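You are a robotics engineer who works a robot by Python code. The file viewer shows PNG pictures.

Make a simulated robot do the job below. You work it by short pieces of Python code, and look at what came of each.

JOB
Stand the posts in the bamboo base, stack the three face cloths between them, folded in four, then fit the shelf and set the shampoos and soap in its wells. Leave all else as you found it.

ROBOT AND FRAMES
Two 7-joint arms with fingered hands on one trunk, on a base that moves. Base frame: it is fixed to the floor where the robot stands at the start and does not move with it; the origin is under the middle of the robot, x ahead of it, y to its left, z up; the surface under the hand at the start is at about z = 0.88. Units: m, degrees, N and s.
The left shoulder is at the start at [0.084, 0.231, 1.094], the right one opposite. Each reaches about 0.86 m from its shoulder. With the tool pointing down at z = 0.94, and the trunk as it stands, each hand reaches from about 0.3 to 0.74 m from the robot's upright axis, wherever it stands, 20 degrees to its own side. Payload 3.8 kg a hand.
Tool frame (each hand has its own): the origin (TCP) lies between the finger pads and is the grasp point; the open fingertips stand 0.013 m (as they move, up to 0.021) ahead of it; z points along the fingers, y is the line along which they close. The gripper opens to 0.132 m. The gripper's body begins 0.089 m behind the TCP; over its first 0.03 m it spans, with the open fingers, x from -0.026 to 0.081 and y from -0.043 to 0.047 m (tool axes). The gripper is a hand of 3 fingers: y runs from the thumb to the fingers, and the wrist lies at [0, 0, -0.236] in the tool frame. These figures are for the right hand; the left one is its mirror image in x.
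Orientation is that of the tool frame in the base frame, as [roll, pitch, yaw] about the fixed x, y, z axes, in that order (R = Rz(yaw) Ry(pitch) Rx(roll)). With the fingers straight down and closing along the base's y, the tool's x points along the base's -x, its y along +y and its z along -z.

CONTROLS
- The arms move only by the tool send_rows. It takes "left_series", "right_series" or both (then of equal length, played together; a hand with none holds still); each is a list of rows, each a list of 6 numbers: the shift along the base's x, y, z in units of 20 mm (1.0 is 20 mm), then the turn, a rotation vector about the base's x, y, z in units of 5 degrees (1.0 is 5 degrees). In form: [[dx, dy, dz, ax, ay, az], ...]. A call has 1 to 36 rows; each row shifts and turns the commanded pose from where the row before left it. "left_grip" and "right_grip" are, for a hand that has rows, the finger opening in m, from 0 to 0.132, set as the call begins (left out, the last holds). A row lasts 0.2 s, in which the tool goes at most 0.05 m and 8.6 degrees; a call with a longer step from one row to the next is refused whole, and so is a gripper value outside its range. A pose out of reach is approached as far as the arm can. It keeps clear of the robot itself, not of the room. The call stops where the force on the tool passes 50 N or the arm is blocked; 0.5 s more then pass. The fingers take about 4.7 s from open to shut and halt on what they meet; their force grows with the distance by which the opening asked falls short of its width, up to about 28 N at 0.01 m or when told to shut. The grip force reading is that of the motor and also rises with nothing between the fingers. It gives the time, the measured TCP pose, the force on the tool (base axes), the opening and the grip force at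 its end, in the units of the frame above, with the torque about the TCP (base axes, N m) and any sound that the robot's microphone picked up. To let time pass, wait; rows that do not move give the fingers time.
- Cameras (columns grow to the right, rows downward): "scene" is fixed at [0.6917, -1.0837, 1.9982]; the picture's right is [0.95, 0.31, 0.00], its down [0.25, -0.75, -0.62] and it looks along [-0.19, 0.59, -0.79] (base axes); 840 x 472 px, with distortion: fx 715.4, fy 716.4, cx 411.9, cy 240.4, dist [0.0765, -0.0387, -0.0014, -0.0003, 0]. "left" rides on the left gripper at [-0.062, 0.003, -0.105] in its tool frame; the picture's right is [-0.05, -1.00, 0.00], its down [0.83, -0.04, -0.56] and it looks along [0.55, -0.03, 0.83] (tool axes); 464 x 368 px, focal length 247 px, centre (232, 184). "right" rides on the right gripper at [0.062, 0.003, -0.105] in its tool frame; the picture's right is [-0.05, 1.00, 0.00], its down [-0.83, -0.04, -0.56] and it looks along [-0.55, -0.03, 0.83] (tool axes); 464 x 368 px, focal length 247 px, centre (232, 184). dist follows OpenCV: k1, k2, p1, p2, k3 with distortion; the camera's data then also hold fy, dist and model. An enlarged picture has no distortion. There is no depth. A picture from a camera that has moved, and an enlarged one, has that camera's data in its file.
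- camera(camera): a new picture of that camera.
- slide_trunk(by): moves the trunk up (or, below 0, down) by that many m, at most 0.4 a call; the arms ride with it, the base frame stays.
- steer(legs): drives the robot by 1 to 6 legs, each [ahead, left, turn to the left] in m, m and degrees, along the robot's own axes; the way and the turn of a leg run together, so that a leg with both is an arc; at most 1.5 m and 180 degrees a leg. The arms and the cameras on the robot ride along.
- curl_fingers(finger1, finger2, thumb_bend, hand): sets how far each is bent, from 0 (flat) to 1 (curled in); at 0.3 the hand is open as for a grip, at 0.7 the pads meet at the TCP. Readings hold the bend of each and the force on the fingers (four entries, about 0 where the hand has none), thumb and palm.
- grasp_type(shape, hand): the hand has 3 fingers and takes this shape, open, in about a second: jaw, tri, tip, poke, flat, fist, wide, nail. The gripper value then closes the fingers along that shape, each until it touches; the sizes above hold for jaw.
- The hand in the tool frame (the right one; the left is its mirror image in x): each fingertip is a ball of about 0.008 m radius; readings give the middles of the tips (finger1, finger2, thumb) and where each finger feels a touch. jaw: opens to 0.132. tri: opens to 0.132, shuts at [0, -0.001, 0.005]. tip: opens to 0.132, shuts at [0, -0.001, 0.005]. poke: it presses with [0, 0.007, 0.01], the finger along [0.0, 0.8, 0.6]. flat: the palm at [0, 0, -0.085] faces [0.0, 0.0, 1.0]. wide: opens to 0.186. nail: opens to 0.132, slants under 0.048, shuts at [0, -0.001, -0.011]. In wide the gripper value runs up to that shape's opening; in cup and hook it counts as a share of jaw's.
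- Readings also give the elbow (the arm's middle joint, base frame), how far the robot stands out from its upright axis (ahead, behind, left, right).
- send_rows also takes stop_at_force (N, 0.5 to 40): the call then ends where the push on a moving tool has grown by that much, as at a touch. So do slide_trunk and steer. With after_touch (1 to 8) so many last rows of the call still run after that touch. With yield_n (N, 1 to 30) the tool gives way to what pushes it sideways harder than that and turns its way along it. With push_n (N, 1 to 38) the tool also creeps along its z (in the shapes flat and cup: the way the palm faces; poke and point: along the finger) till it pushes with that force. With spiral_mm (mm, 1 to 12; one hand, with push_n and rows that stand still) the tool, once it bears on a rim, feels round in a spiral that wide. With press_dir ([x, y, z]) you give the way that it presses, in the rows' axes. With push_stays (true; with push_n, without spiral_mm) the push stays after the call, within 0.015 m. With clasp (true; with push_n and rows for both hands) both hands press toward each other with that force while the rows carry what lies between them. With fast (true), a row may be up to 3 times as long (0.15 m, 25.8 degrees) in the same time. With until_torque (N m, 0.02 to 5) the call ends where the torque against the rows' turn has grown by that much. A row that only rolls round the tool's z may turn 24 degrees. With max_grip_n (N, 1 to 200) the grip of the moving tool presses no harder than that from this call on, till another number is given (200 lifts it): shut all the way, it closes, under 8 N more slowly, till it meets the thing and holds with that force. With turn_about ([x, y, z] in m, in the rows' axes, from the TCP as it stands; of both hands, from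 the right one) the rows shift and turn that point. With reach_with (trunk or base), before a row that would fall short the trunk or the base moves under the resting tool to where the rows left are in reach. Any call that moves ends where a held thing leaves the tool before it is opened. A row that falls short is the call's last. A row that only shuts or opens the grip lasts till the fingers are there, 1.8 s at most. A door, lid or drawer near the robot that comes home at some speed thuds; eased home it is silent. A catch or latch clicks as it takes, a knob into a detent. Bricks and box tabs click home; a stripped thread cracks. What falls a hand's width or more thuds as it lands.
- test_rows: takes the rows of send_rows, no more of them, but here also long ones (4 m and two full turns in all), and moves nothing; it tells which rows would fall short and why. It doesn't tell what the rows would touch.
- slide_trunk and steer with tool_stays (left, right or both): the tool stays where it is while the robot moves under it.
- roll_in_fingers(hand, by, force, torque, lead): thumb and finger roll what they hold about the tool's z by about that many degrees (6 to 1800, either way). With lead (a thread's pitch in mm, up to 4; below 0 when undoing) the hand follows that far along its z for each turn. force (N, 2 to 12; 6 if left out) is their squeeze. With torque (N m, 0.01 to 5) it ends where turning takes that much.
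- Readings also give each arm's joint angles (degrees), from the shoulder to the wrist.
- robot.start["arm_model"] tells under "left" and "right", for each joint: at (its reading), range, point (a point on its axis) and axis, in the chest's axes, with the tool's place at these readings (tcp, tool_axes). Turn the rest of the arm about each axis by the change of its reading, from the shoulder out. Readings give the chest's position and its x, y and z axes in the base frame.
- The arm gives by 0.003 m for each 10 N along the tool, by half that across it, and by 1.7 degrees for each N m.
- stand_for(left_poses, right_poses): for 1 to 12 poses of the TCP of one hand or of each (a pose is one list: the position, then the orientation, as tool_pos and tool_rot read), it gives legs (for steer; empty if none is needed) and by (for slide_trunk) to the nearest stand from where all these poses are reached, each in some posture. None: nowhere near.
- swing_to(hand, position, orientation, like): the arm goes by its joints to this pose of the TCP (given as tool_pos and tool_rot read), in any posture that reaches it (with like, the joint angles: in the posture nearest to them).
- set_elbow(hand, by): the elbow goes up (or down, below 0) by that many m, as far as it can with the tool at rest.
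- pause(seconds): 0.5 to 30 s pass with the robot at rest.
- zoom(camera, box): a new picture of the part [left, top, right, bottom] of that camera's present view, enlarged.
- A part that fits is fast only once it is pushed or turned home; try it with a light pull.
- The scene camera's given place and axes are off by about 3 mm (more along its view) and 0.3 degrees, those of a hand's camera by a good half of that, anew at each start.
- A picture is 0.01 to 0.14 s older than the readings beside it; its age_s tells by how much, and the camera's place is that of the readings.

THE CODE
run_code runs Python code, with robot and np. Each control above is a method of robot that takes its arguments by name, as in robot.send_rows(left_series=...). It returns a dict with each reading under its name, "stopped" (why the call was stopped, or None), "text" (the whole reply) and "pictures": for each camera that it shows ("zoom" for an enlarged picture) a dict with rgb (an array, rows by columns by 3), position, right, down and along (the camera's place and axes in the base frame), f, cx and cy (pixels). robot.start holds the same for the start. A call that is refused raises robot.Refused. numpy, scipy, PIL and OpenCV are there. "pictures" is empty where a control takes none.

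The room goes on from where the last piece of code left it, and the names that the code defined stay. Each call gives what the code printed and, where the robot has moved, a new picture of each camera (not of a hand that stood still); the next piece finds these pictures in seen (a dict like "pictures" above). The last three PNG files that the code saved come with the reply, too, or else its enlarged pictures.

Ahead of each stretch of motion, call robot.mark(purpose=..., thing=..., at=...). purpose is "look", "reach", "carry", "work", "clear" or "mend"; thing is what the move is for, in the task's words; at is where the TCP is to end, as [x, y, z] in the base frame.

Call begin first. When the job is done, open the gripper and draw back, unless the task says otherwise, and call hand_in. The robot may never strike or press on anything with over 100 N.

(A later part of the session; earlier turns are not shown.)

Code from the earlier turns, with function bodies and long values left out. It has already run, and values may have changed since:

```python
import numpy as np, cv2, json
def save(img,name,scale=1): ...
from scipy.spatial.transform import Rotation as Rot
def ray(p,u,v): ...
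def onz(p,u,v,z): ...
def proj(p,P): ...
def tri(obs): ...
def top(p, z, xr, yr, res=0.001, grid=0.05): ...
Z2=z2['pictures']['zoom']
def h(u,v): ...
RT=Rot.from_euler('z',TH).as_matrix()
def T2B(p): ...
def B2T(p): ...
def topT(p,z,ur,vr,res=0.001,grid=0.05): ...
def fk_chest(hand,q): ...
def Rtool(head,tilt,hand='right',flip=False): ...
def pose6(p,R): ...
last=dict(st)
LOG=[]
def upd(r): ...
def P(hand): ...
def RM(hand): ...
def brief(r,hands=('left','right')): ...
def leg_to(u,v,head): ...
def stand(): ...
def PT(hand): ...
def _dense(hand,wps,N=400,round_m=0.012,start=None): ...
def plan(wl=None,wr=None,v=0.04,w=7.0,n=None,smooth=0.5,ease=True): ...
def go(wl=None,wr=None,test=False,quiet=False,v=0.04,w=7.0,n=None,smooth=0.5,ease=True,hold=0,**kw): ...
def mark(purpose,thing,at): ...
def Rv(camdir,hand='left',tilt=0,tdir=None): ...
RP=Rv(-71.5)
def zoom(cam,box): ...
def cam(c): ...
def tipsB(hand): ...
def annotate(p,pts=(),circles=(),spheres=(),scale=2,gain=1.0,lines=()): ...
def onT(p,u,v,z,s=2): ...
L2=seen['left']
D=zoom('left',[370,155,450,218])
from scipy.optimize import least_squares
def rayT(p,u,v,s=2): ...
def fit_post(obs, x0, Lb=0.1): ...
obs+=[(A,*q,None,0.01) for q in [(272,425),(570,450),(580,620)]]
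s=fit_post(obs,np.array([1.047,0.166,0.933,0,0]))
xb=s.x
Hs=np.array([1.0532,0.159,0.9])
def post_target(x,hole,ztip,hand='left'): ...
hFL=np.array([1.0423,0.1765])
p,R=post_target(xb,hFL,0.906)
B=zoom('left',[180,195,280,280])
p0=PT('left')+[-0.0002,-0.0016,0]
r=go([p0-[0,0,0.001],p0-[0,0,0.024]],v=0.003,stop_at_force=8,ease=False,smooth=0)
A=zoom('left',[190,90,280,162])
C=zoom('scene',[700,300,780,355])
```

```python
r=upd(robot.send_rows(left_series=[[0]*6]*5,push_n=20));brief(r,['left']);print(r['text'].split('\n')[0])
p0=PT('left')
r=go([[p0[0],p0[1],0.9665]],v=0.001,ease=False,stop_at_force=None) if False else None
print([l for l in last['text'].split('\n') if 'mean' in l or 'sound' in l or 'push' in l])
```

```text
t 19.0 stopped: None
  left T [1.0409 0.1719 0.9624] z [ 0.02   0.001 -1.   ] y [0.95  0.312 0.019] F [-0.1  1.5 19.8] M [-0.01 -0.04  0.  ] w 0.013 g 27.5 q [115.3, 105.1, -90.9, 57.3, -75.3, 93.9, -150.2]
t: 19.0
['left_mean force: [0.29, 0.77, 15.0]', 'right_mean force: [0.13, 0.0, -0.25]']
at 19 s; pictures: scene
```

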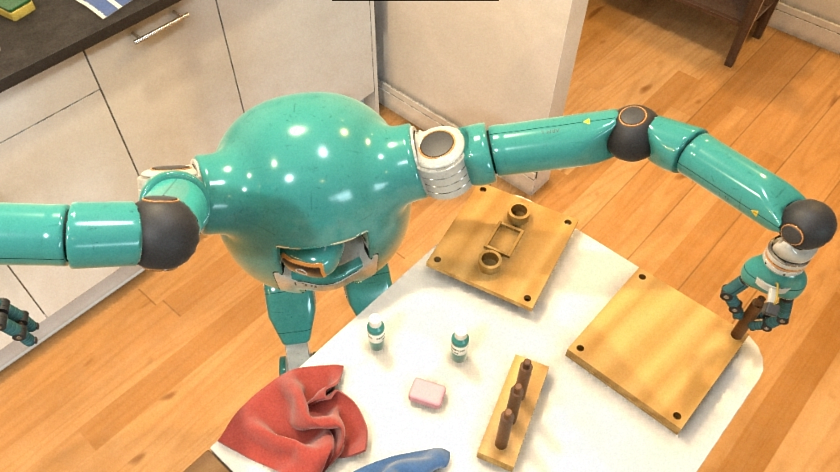

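```python
r=upd(robot.send_rows(left_series=[[0,0,0.15,0,0,0],[0,0,0.15,0,0,0],[0,0,0.07,0,0,0],[0]*6,[0]*6]));brief(r,['left']);print(r.get('left_mean force'))
C=zoom('scene',[700,300,780,355]);save(annotate(C,scale=1),'c.png')
```

```text
t 20.1 stopped: None
  left T [1.0413 0.172  0.9633] z [ 0.017  0.005 -1.   ] y [0.95  0.311 0.017] F [-0.4 -0.2  4.7] M [-0.03 -0.03  0.  ] w 0.0128 g 28.1 q [115.3, 105.1, -90.4, 57.5, -75.8, 94.4, -150.0]
[-0.4, -0.07, 4.46]
at 20 s; pictures: scene, c.png
```

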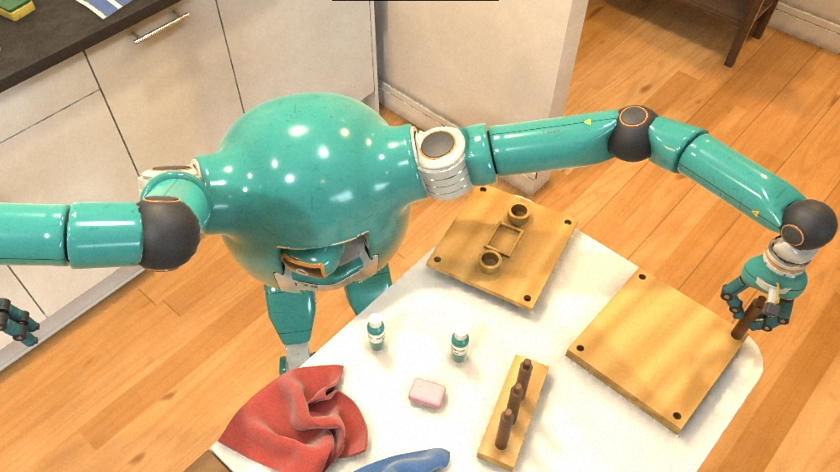

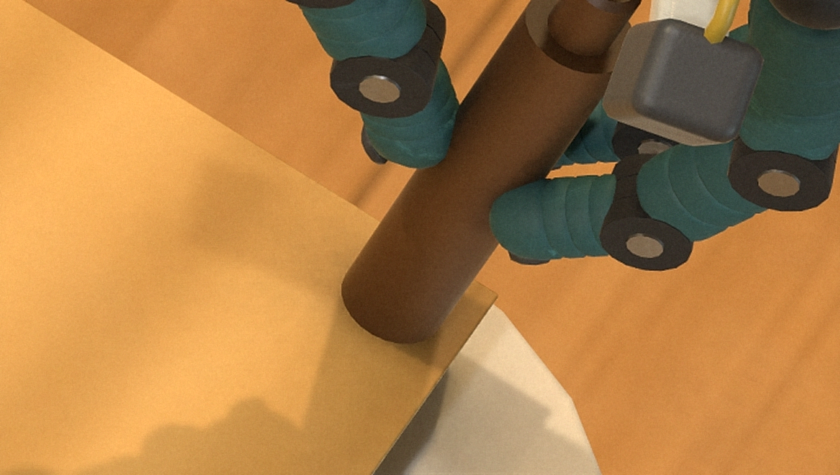

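```python
r=upd(robot.send_rows(left_series=[[0,0,0.1,0,0,0],[0,0,0.1,0,0,0],[0]*6,[0]*6]));brief(r,['left']);print(r.get('left_mean force'))
C=zoom('scene',[700,300,780,355]);save(annotate(C,scale=1),'c.png')
```

```text
t 21.0 stopped: None
  left T [1.0417 0.1724 0.9651] z [ 0.014  0.007 -1.   ] y [0.95  0.312 0.016] F [ 0.   0.  -0.2] M [-0.02  0.    0.  ] w 0.0125 g 27.7 q [115.5, 104.9, -90.2, 57.1, -76.1, 94.9, -150.1]
[0.06, 0.02, -0.15]
at 21 s; pictures: scene, c.png
```

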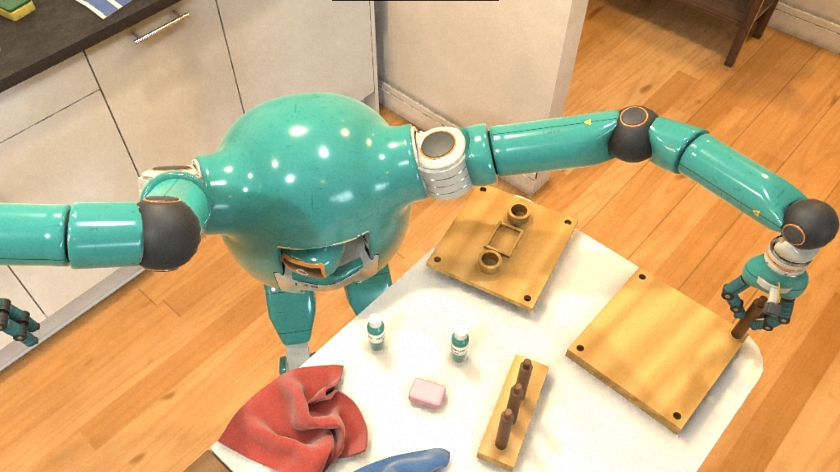

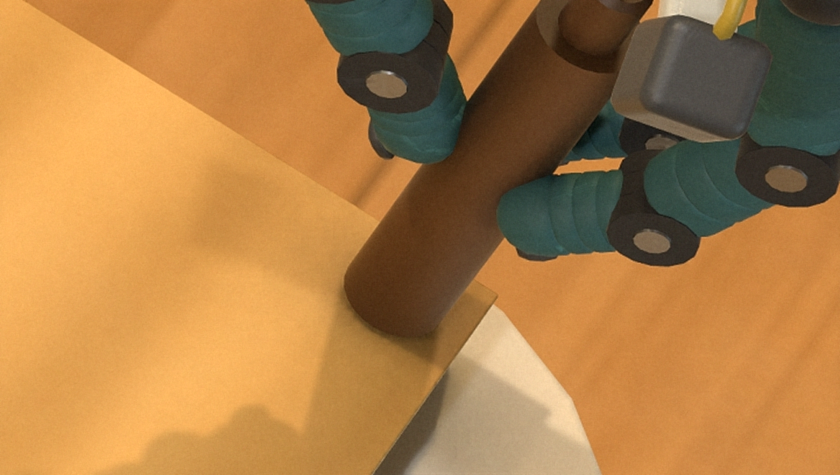

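```python
def grip(hand,w,n=1,**kw):
    r=upd(robot.send_rows(**{hand+'_series':[[0]*6]*n,hand+'_grip':w},**kw));LOG.append(r['text']);return r
p0=PT('left')
mark('work','first post',p0-[0,0,0.002])
r=go([p0-[0,0,0.002]],n=1)
mark('clear','first post',[p0[0],p0[1],1.045])
r=grip('left',0.045);brief(r,['left'])
g2=np.array([0.841,-0.1809,0.962])
mark('reach','second post',g2)
r=go([([p0[0],p0[1],1.02],RP),([p0[0]-0.005,p0[1]-0.02,1.055],RP),([g2[0],g2[1]+0.02,1.06],RP),([g2[0],g2[1],1.045],RP)],v=0.04,smooth=0.3)
B=zoom('left',[170,40,310,170])
save(annotate(B,circles=[(T2B([g2[0]+0.0005,g2[1]+0.0026,1.0145]),0.0043),(T2B([g2[0]+0.0005,g2[1]+0.0026,0.9985]),0.01)],gain=1.5),'b.png')
```

```text
t 21.6 stopped: None
  left T [1.0413 0.173  0.9637] z [ 0.014  0.007 -1.   ] y [0.95  0.312 0.016] F [ 0.2 -0.1  0. ] M [-0.04  0.   -0.01] w 0.0125 g 27.3 q [115.3, 105.1, -90.3, 57.4, -76.0, 94.6, -150.0]
t 22.8 stopped: None
  left T [1.0411 0.1733 0.9636] z [ 0.014  0.008 -1.   ] y [0.95  0.312 0.016] F [0.2 0.2 0.1] M [-0.04  0.04 -0.01] w 0.0447 g 0.1 q [115.3, 105.1, -90.3, 57.4, -76.0, 94.6, -150.0]
t 26.3 stopped: None
  left T [ 0.8406 -0.1816  1.0445] z [ 0.006 -0.006 -1.   ] y [0.948 0.317 0.003] F [-0.   0.1  0. ] M [-0.02  0.    0.  ] w 0.0449 g 0.2 q [132.5, 85.3, -79.1, 104.2, -66.1, 101.9, -76.9]
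at 26 s; pictures: scene, left, b.png
```

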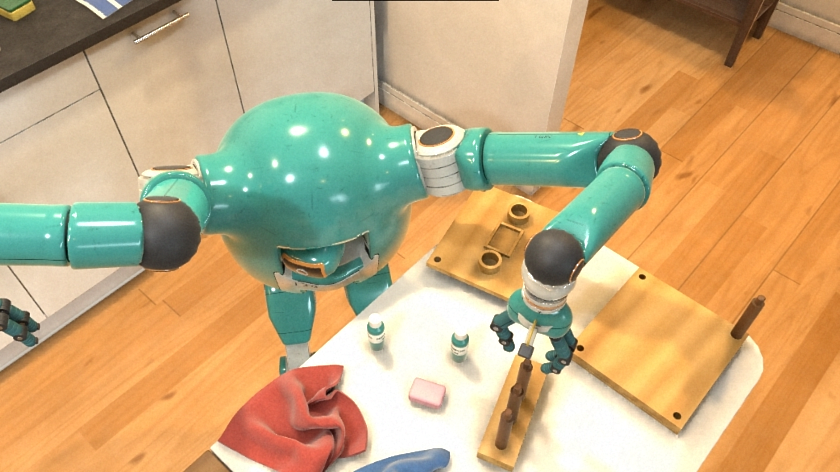

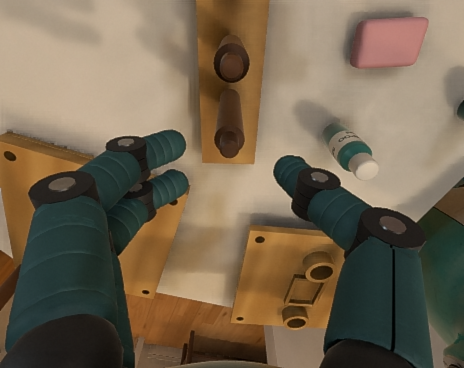

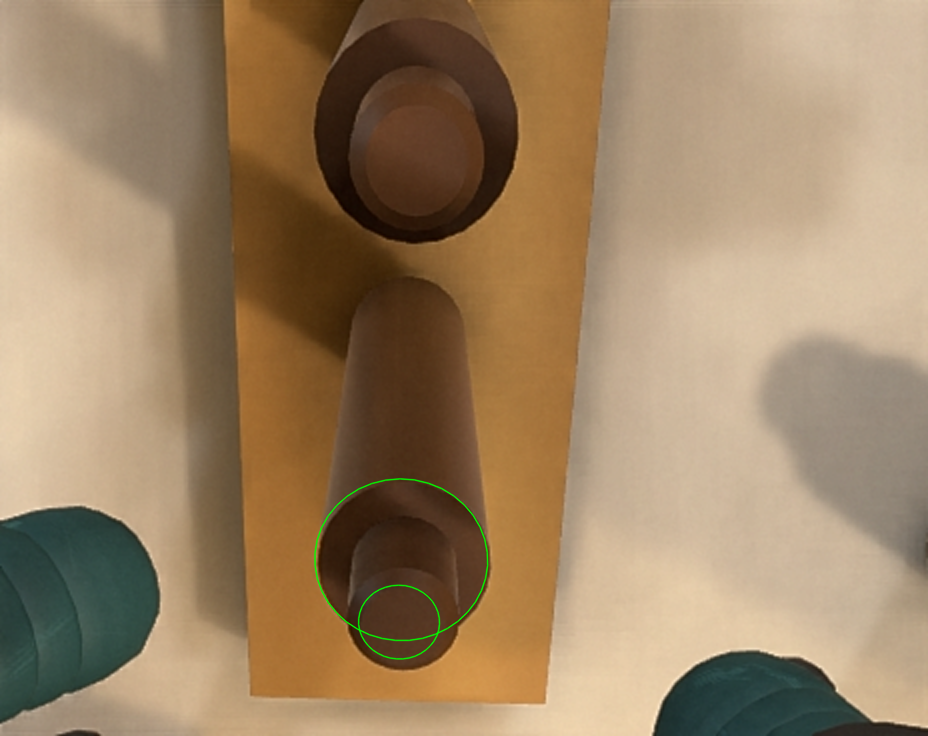

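```python
# post model in the tool frame from the first fit
p_,R_=B2T([0,0,0]),None
def fetch_post(g,name,path):
    mark('reach',name,g)
    r=go([(g,RP)],v=0.03,quiet=True)
    r=grip('left',0.0);brief(r,['left'])
    if not(0.009<r['left_width']<0.016): return False
    p0=PT('left')
    mark('carry',name,path[-1])
    r=go([(p0+[0,0,0.032],RP)]+[(np.array(q),RP) for q in path],v=0.035,smooth=0.25)
    return True
def postviews(sbox):
    global A,B,C
    A=zoom('left',[190,90,280,162]);B=zoom('left',[180,195,280,280]);C=zoom('scene',sbox)
    save(annotate(A,gain=1.6),'a.png');save(annotate(B,gain=1.8),'b.png');save(annotate(C,scale=1),'c.png')
fetch_post(g2,'second post',[[0.845,-0.16,1.002],[0.858,0.15,1.0],[0.858,0.169,0.986]])
postviews([605,240,695,300])
```

```text
t 29.8 stopped: None
  left T [ 0.8415 -0.1812  0.962 ] z [ 0.001  0.004 -1.   ] y [0.948 0.317 0.002] F [0.4 0.2 0.1] M [ 0.02 -0.05  0.  ] w 0.0125 g 27.8 q [125.4, 86.7, -83.6, 111.0, -71.4, 91.4, -75.8]
t 33.1 stopped: None
  left T [0.8579 0.1691 0.9853] z [-0.003  0.003 -1.   ] y [ 0.948  0.317 -0.002] F [ 0.2 -0.  -0.2] M [0.01 0.04 0.  ] w 0.0119 g 28.2 q [121.0, 136.3, -85.1, 107.3, -74.0, 101.0, -128.8]
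at 33 s; pictures: scene, left, a.png, b.png, c.png
```

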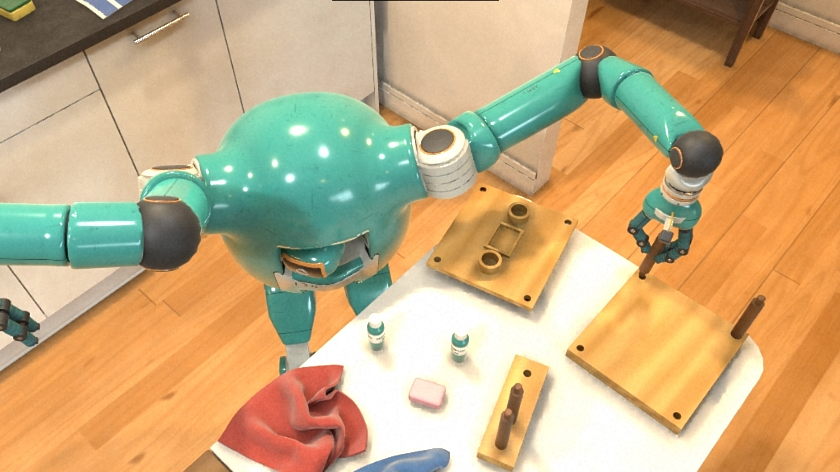

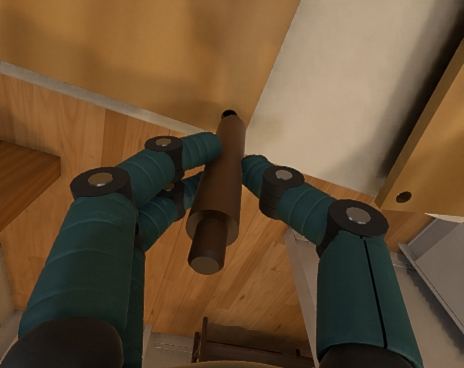

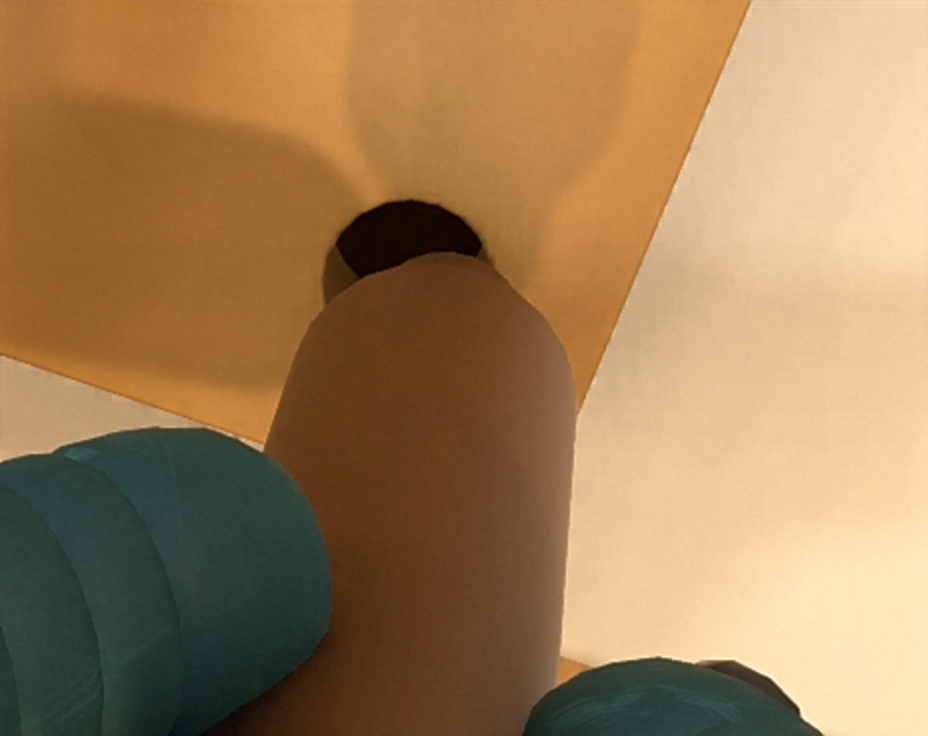

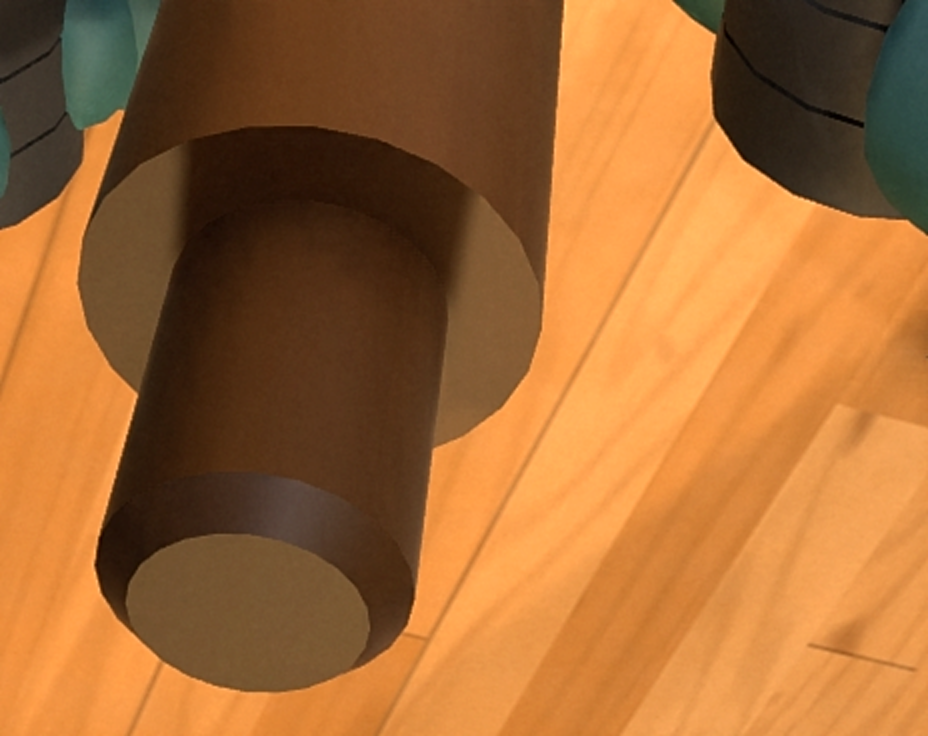

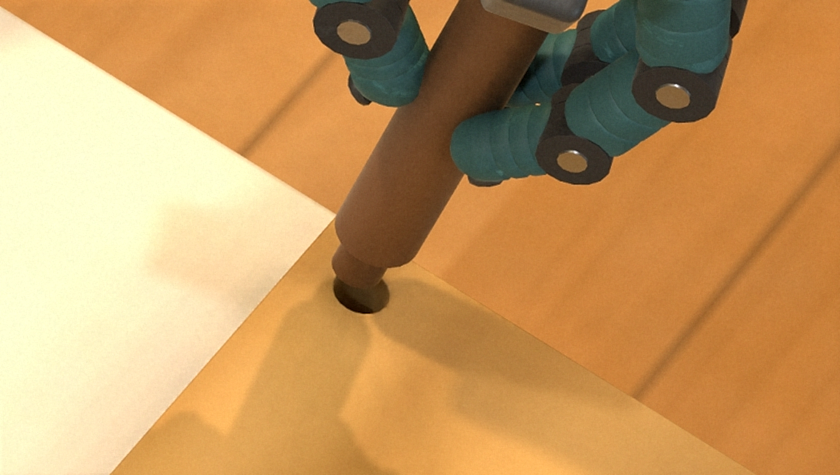

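```python
def fit_hole(p,pts,z,r=0.0062):
    Q=np.array([onT(p,*q,z) for q in pts])[:,:2]
    s=least_squares(lambda c:(np.linalg.norm(Q-c,axis=1)-r)*1000,Q.mean(0)+0.003*np.array([-0.3,0.95]))
    return s.x,s.fun.round(2)
def fitall(top_pts,bot_pts,side_pts,hole_pts,zb=0.901):
    obs=[(B,*q,0.10,0.01) for q in top_pts]+[(A,*q,0.0,0.01) for q in bot_pts]+[(A,*q,None,0.01) for q in side_pts]
    p=PT('left');s=fit_post(obs,np.array([p[0],p[1],p[2]-0.062,0,0]))
    print('post',s.x[:3],np.degrees(s.x[3:]),'res',np.abs(s.fun).max().round(2),'rel',s.x[:3]-p)
    hh,res=fit_hole(A,hole_pts,zb);print('hole',hh,res)
    return s.x,hh
xb,hh=fitall([(290,126),(192,137),(108,188),(79,285),(105,365),(440,170),(520,240),(542,320),(500,408)],
 [(312,322),(360,279),(402,264),(520,295),(548,322),(570,360)],[(266,440),(285,385),(573,450),(561,640)],
 [(323,290),(336,243),(370,208),(412,199),(455,212),(482,240)])
print(post_target(xb,hh,0.905)[0]-PT('left'))
```

```text
post [0.8566 0.1714 0.9241] [4.0386 1.3371] res 0.16 rel [-0.0012  0.0023 -0.0612]
hole [0.8587 0.1712] [ 0.34 -0.1  -0.05 -0.04  0.09  0.2 ]
[-0.0022 -0.0016 -0.0033]
at 33 s; pictures: none, as the robot has not moved
```

```python
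def insert_post(xb,hh,name):
    p,R=post_target(xb,hh,0.905)
    mark('work',name,p-[0,0,0.02])
    r=go([(p,R)],n=2,quiet=True)
    r=go([p-[0,0,0.025]],v=0.003,stop_at_force=6,ease=False,smooth=0)
    print('sank',p[2]-PT('left')[2])
    return p[2]-PT('left')[2]
d=insert_post(xb,hh,'second post')
postviews([605,240,695,300])
```

```text
t 36.2 stopped: stopped in row 9 (left hand): the force on the tool changed by as much as was asked; the commanded pose now lies on the row's line, as far along as the tool got
  left T [0.8562 0.1665 0.9643] z [ 0.065  0.021 -0.998] y [0.947 0.315 0.068] F [-0.2  0.1  2.2] M [-0.02 -0.01 -0.01] w 0.0122 g 28.1 q [119.9, 139.1, -87.3, 113.2, -77.2, 94.5, -127.1]
sank 0.017749958453038395
at 36 s; pictures: scene, left, a.png, b.png, c.png
```

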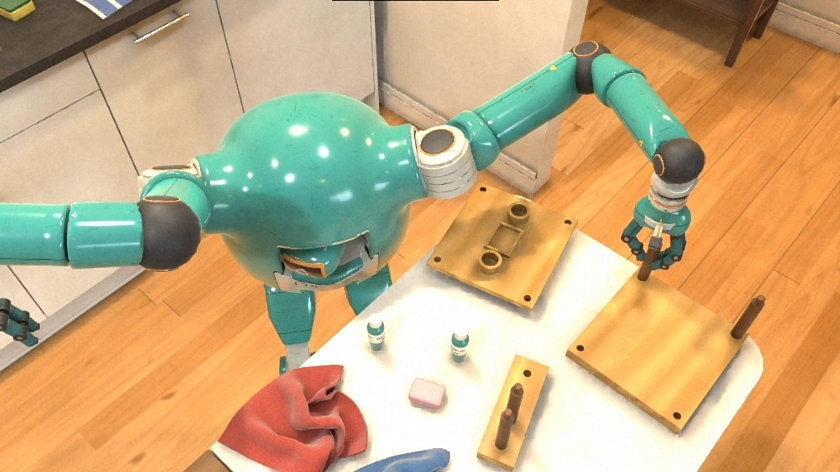

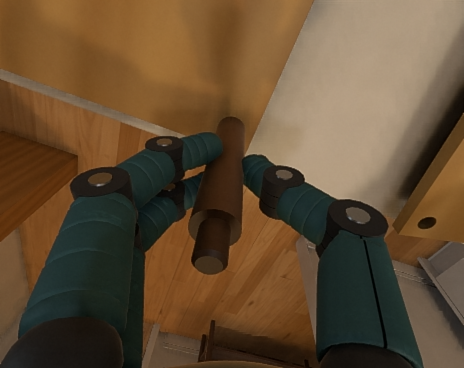

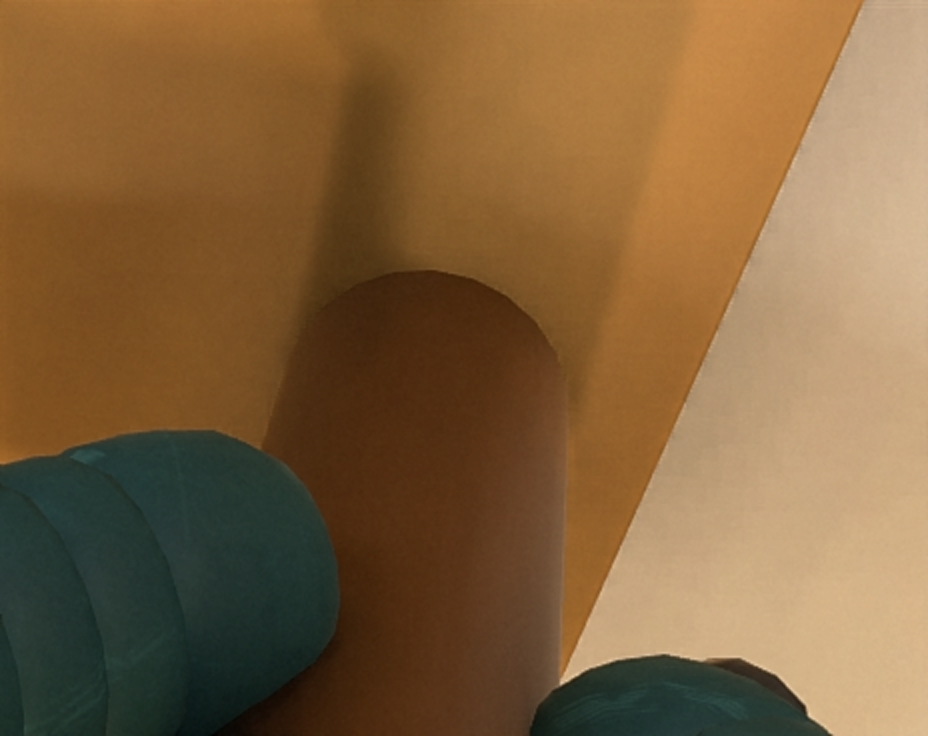

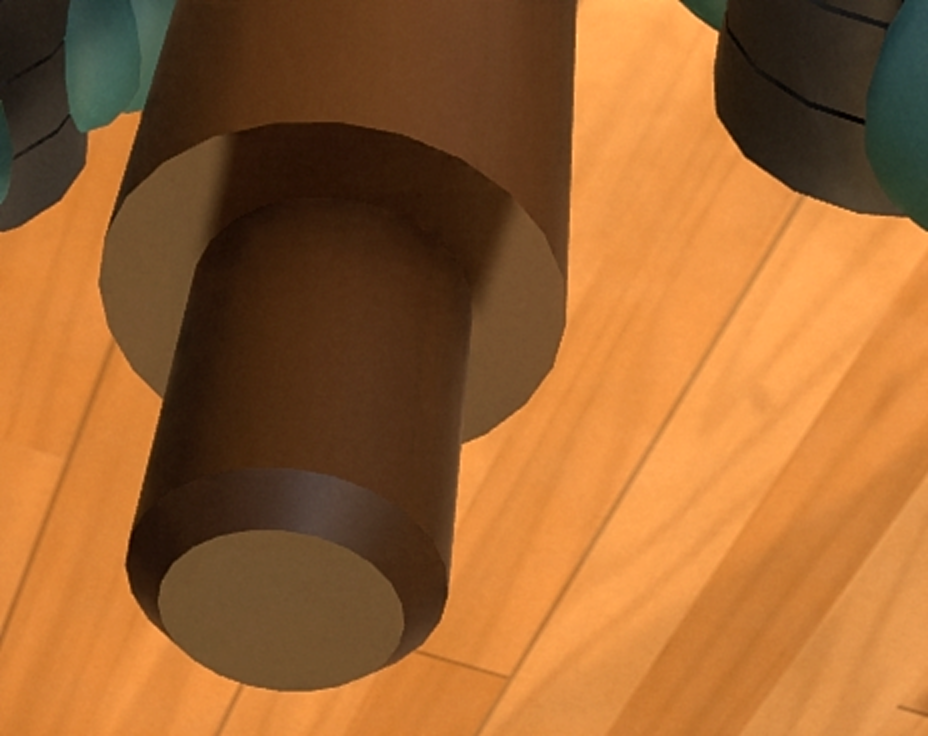

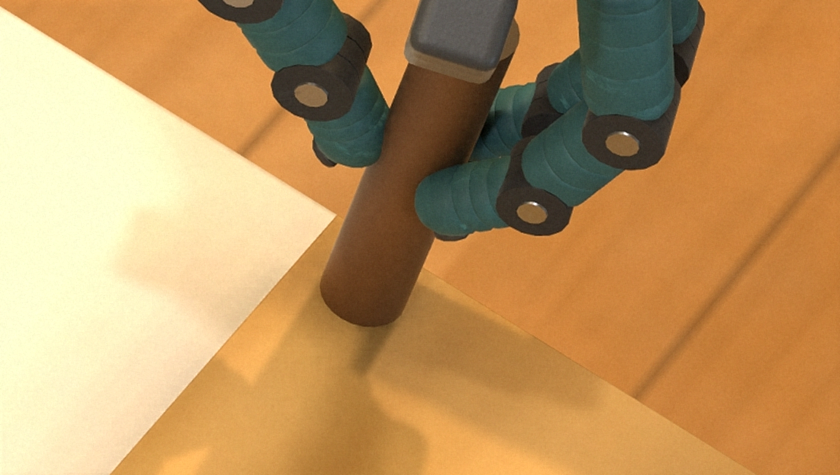

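```python
p0=PT('left')
mark('clear','second post',[p0[0],p0[1],1.045])
r=grip('left',0.045)
g3=np.array([0.8552,-0.2236,0.962])
mark('reach','third post',g3)
r=go([([p0[0]+0.002,p0[1]+0.002,1.02],RP),([p0[0],p0[1]-0.02,1.055],RP),([g3[0],g3[1]+0.03,1.06],RP),([g3[0],g3[1],1.042],RP)],v=0.04,smooth=0.3)
B=zoom('left',[170,40,310,170])
print(onT(B,400,600,1.0145))
save(annotate(B,circles=[(T2B([g3[0]+0.0008,g3[1]+0.0029,1.0145]),0.0043),(T2B([g3[0]+0.0008,g3[1]+0.0029,0.9985]),0.01)],gain=1.5),'b.png')
```

```text
t 40.8 stopped: None
  left T [ 0.8547 -0.2236  1.0425] z [ 0.003  0.001 -1.   ] y [0.948 0.319 0.003] F [ 0.   0.2 -0.1] M [-0.04  0.01  0.  ] w 0.0461 g 0.0 q [122.9, 75.9, -66.8, 96.1, -71.7, 106.9, -75.3]
[ 0.8567 -0.2233  1.0145]
at 41 s; pictures: scene, left, b.png
```

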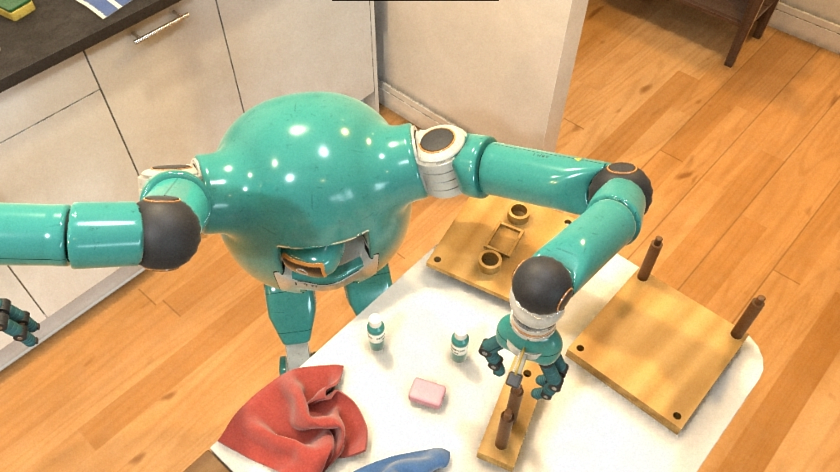

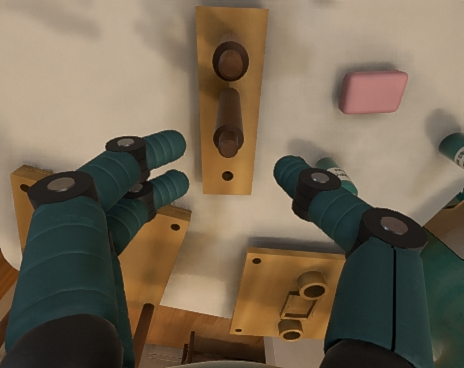

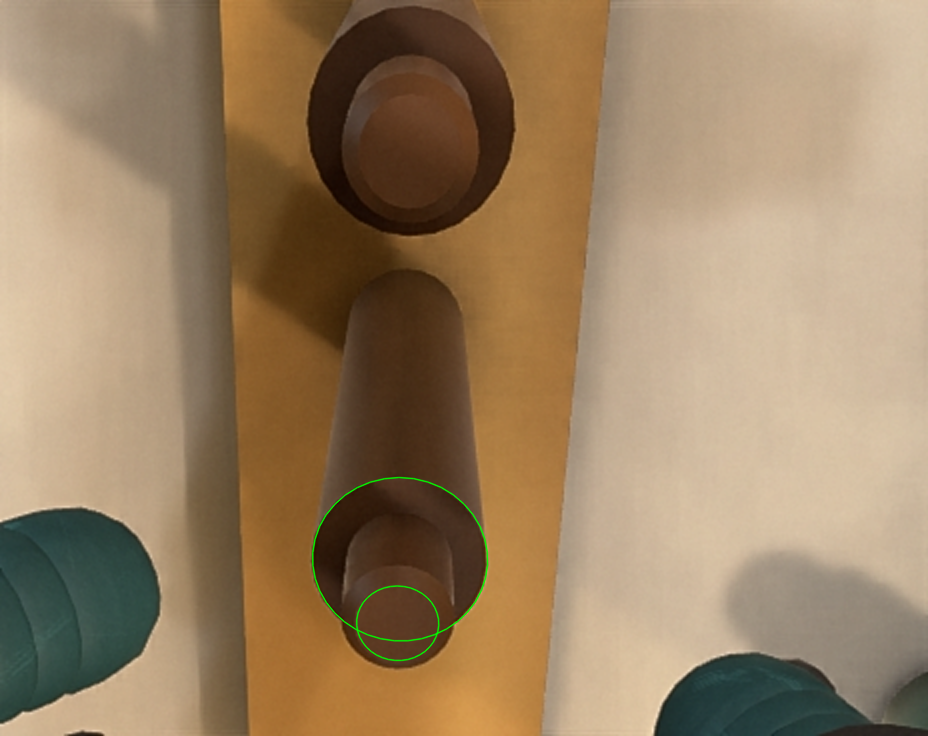

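```python
top4=onT(B,412,151,1.0145);print(top4)
fetch_post(g3,'third post',[[0.868,-0.205,1.002],[1.035,-0.045,1.0],[1.047,-0.0335,0.986]])
postviews([645,375,735,435])
```

```text
[ 0.8711 -0.2633  1.0145]
t 44.5 stopped: None
  left T [ 0.8558 -0.2233  0.9615] z [-0.003 -0.003 -1.   ] y [ 0.948  0.319 -0.003] F [ 0.2 -0.   0.1] M [-0.04 -0.02  0.  ] w 0.0125 g 19.6 q [113.6, 77.5, -68.1, 102.9, -76.4, 97.6, -74.3]
t 47.2 stopped: None
  left T [ 1.0472 -0.0337  0.9867] z [ 0.002  0.006 -1.   ] y [0.948 0.317 0.003] F [ 0.1 -0.2 -0.2] M [0.01 0.   0.  ] w 0.0125 g 19.8 q [114.2, 86.6, -74.0, 62.0, -82.0, 102.3, -124.7]
at 47 s; pictures: scene, left, a.png, b.png, c.png
```

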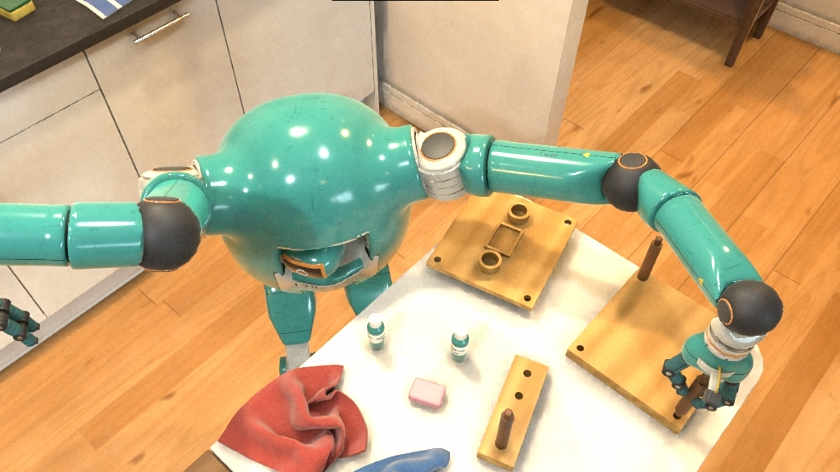

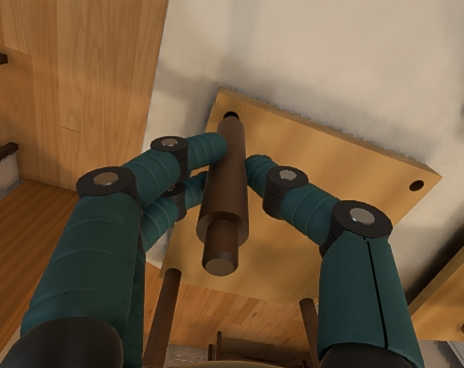

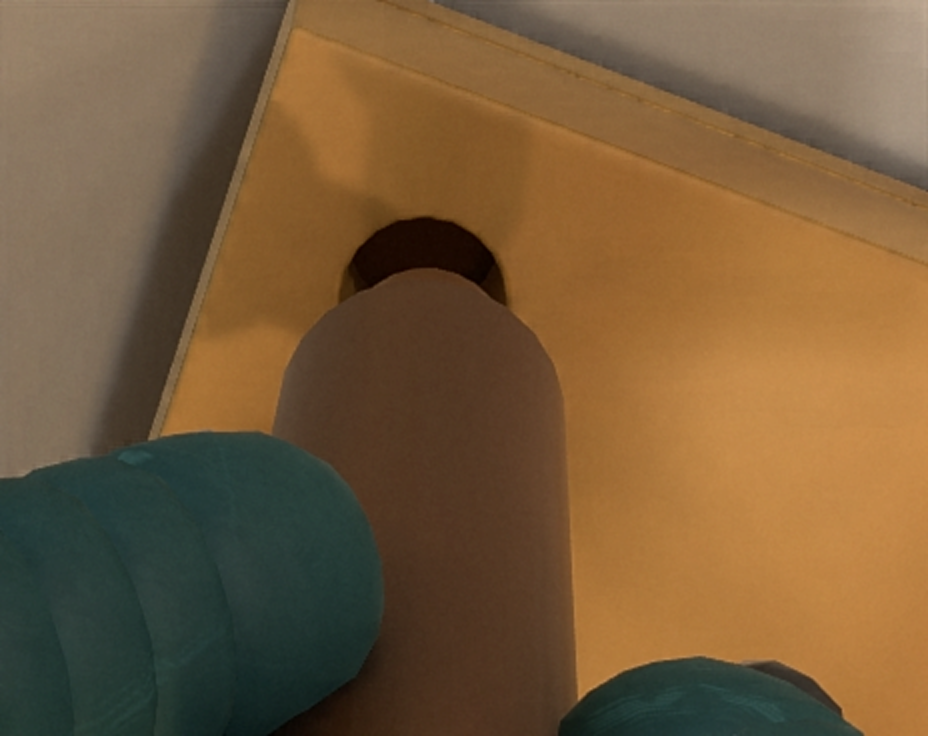

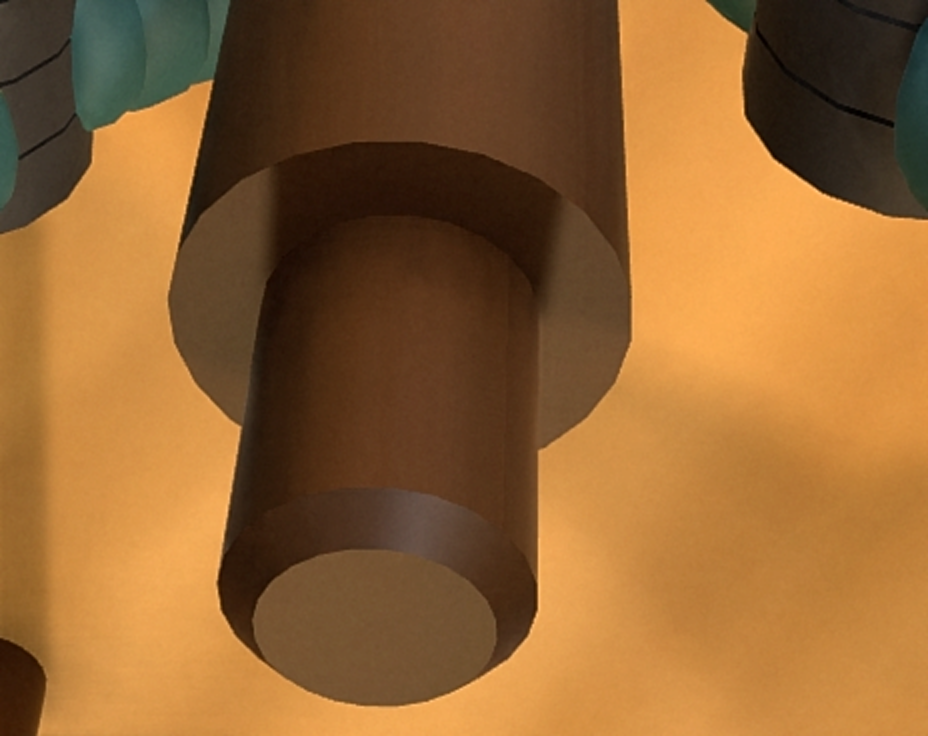

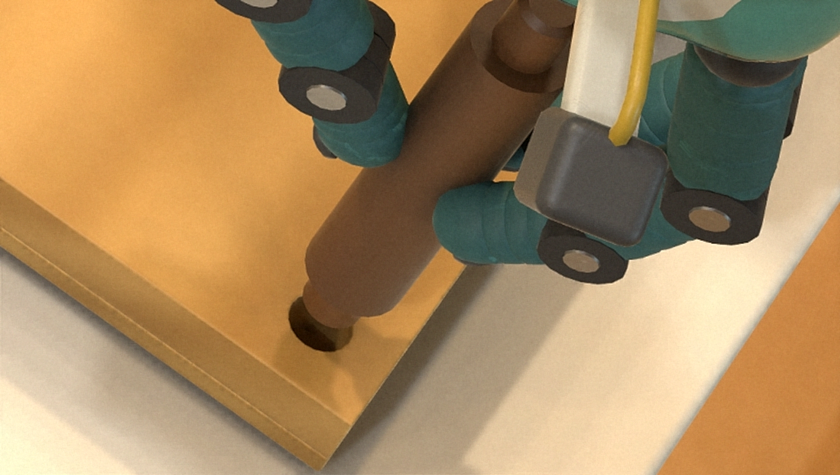

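```python
xb,hh=fitall([(395,141),(274,165),(200,218),(169,297),(190,380),(490,157),(560,194),(615,250),(631,325),(595,412)],
 [(300,342),(325,314),(360,292),(505,306),(530,330),(553,362)],[(275,425),(566,430),(576,660)],
 [(339,295),(350,262),(385,226),(425,217),(465,229),(495,260),(506,295)])
print(onT(seen['left'],416.5,185,0.901,1))
print(post_target(xb,hh,0.905)[0]-PT('left'))
d=insert_post(xb,hh,'third post')
C=zoom('scene',[645,375,735,435]);save(annotate(C,scale=1),'c.png')
```

```text
post [ 1.0464 -0.0296  0.9253] [1.3945 0.015 ] res 0.16 rel [-0.0009  0.0041 -0.0614]
hole [ 1.0466 -0.0299] [ 0.27 -0.01 -0.01 -0.01 -0.02  0.04  0.23]
[ 0.8634 -0.0348  0.901 ]
[-0.0013 -0.0003 -0.0043]
t 50.5 stopped: stopped in row 9 (left hand): the force on the tool changed by as much as was asked; the commanded pose now lies on the row's line, as far along as the tool got
  left T [ 1.0461 -0.0343  0.9625] z [ 0.023  0.002 -1.   ] y [0.948 0.317 0.023] F [0.1 0.2 0.2] M [-0.04 -0.02  0.  ] w 0.0133 g 27.8 q [110.6, 88.4, -73.8, 66.8, -81.4, 97.7, -122.6]
sank 0.019891292014763473
at 50 s; pictures: scene, left, c.png
```

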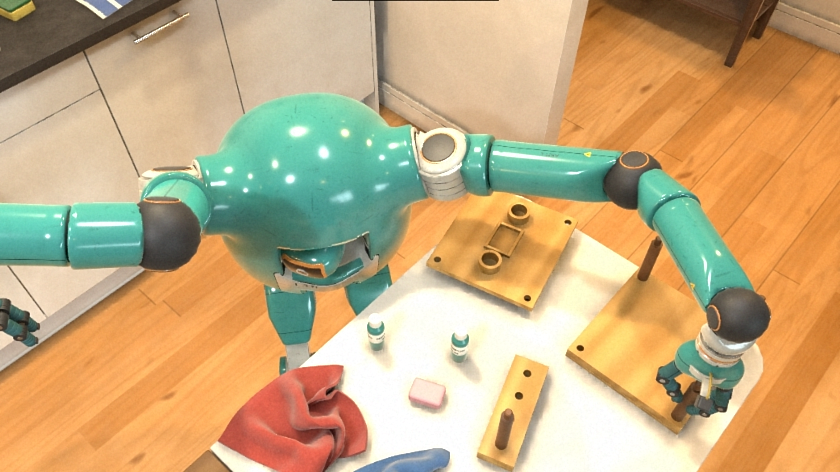

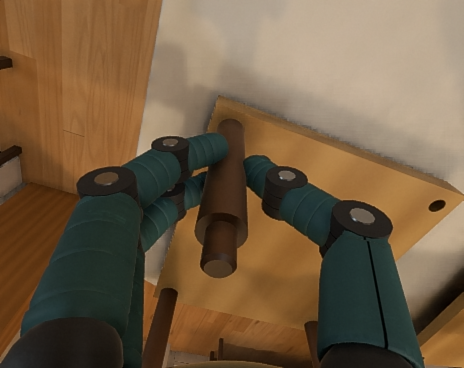

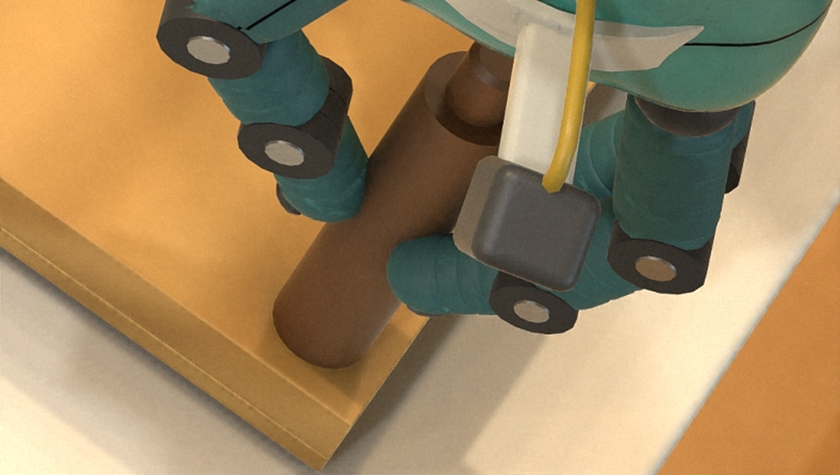

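```python
p0=PT('left')
mark('clear','third post',[p0[0],p0[1],1.045])
r=grip('left',0.045)
g4=np.array([0.8699,-0.2662,0.962])
mark('reach','fourth post',g4)
r=go([([p0[0],p0[1],1.02],RP),([p0[0]-0.005,p0[1]-0.015,1.055],RP),([g4[0]+0.015,g4[1]+0.02,1.06],RP),([g4[0],g4[1],1.042],RP),([g4[0],g4[1],1.0],RP),(g4,RP)],v=0.04,smooth=0.3)
r=grip('left',0.0);brief(r,['left'])
p0=PT('left')
if 0.009<r['left_width']<0.016:
    mark('carry','fourth post',[0.8635,-0.038,0.963])
    r=go([(p0+[0,0,0.032],RP),([0.87,-0.245,1.002],RP),([0.8635,-0.055,1.0],RP),([0.8635,-0.038,0.986],RP)],v=0.035,smooth=0.25)
postviews([545,310,635,370])
```

```text
t 54.8 stopped: None
  left T [ 0.8702 -0.2656  0.9616] z [ 0.004 -0.001 -1.   ] y [0.948 0.317 0.003] F [0. 0. 0.] M [0. 0. 0.] w 0.0447 g 0.0 q [119.9, 70.6, -75.2, 94.1, -76.3, 95.9, -76.1]
t 56.9 stopped: None
  left T [ 0.8703 -0.2656  0.962 ] z [ 0.004 -0.002 -1.   ] y [0.948 0.317 0.003] F [0.2 0.2 0. ] M [-0.01 -0.04  0.  ] w 0.0116 g 28.4 q [120.0, 70.6, -75.2, 94.1, -76.3, 95.9, -76.1]
t 59.3 stopped: None
  left T [ 0.8631 -0.0378  0.9865] z [-0.002  0.005 -1.   ] y [0.948 0.317 0.   ] F [ 0.   0.2 -0.3] M [-0.03 -0.    0.  ] w 0.0113 g 27.9 q [115.5, 109.6, -72.6, 113.9, -69.5, 97.8, -94.6]
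at 59 s; pictures: scene, left, a.png, b.png, c.png
```

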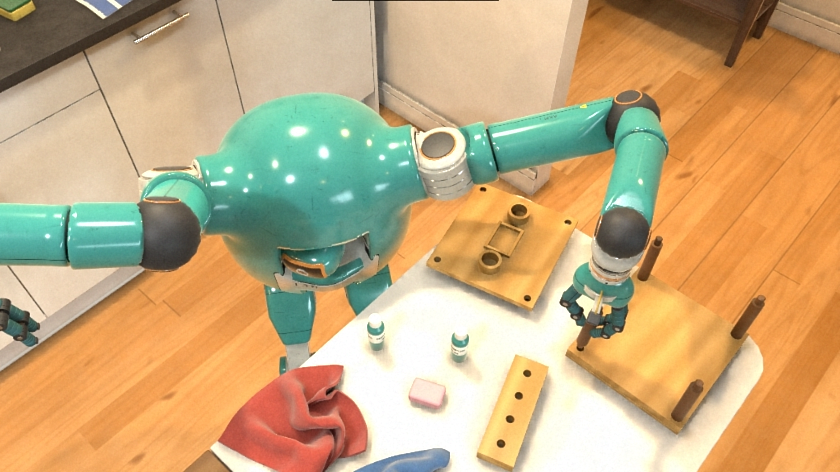

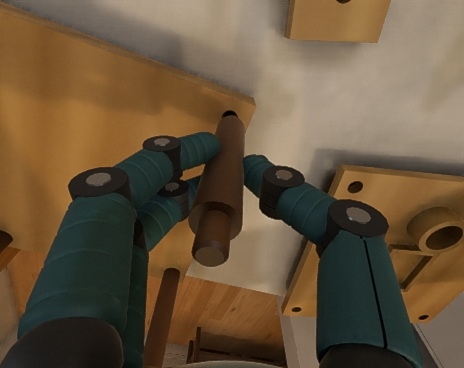

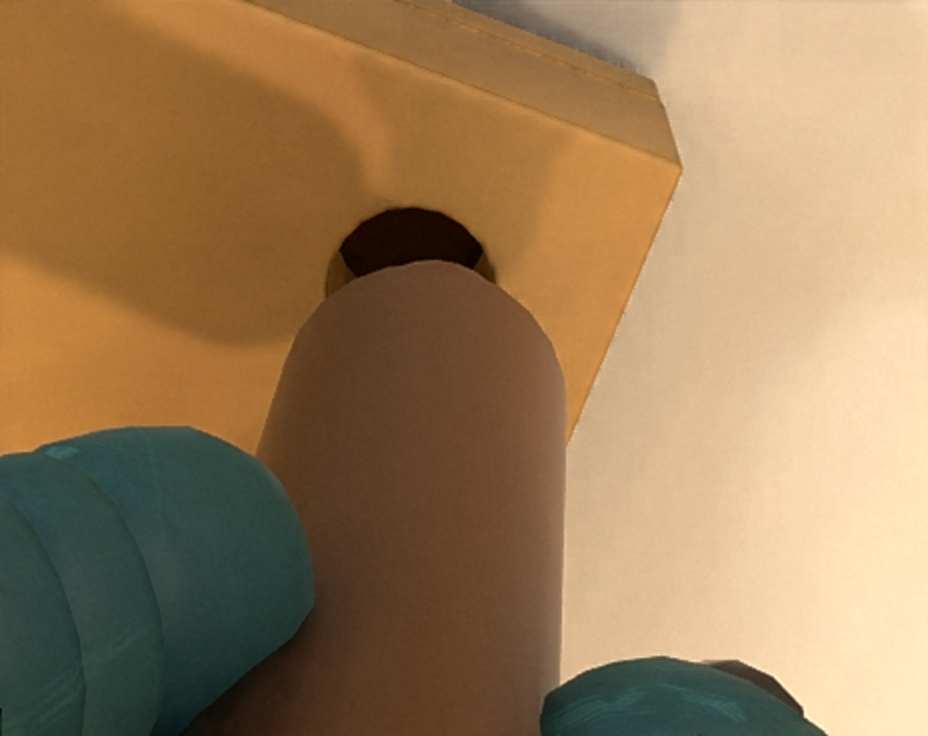

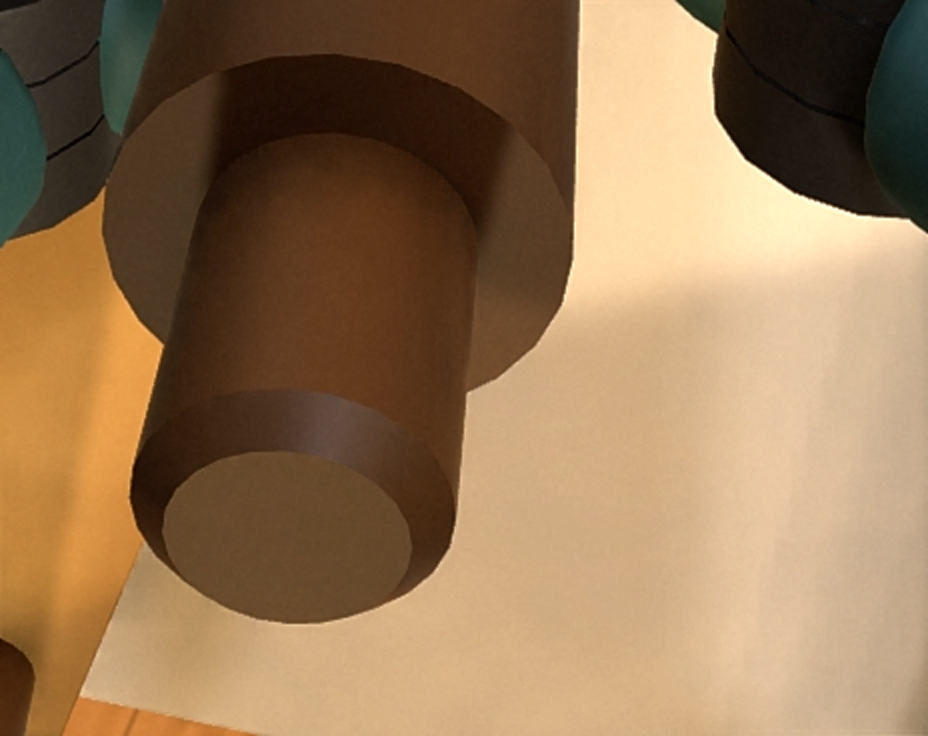

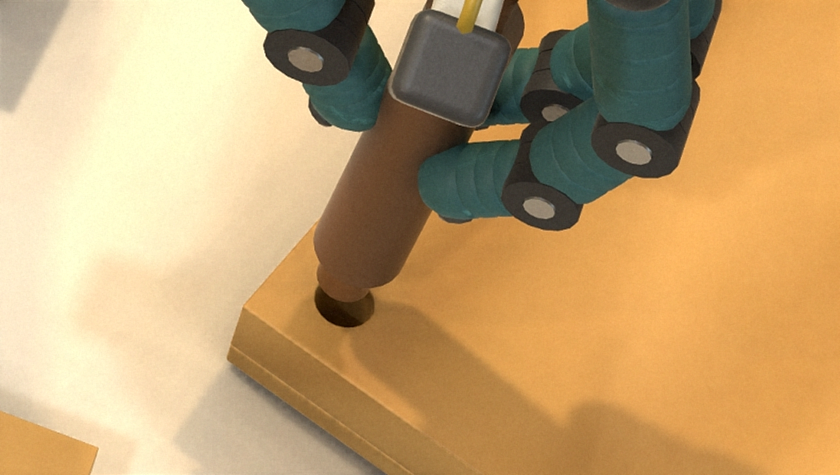

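```python
xb,hh=fitall([(310,54),(222,70),(150,113),(104,205),(115,285),(400,63),(470,93),(545,163),(573,255),(540,342)],
 [(300,329),(330,298),(380,270),(495,283),(528,310),(553,347)],[(260,448),(566,450),(561,660)],
 [(326,285),(339,250),(372,217),(415,207),(455,219),(484,247),(496,280)])
print(post_target(xb,hh,0.905)[0]-PT('left'))
d=insert_post(xb,hh,'fourth post')
C=zoom('scene',[545,310,635,370]);save(annotate(C,scale=1),'c.png')
```

```text
post [ 0.8624 -0.0345  0.9246] [ 3.693  -0.9515] res 0.1 rel [-0.0008  0.0033 -0.0619]
hole [ 0.8635 -0.0346] [ 0.4   0.03 -0.05 -0.05 -0.01  0.13  0.3 ]
[-0.0029  0.001  -0.0036]
t 62.3 stopped: stopped in row 9 (left hand): the force on the tool changed by as much as was asked; the commanded pose now lies on the row's line, as far along as the tool got
  left T [ 0.86   -0.0371  0.9647] z [ 0.063 -0.014 -0.998] y [0.947 0.315 0.056] F [-0.1  0.4  1.5] M [ 0.   -0.03 -0.01] w 0.011 g 28.3 q [112.9, 112.5, -73.3, 119.6, -72.9, 91.2, -93.2]
sank 0.018151679660154962
at 62 s; pictures: scene, left, c.png
```

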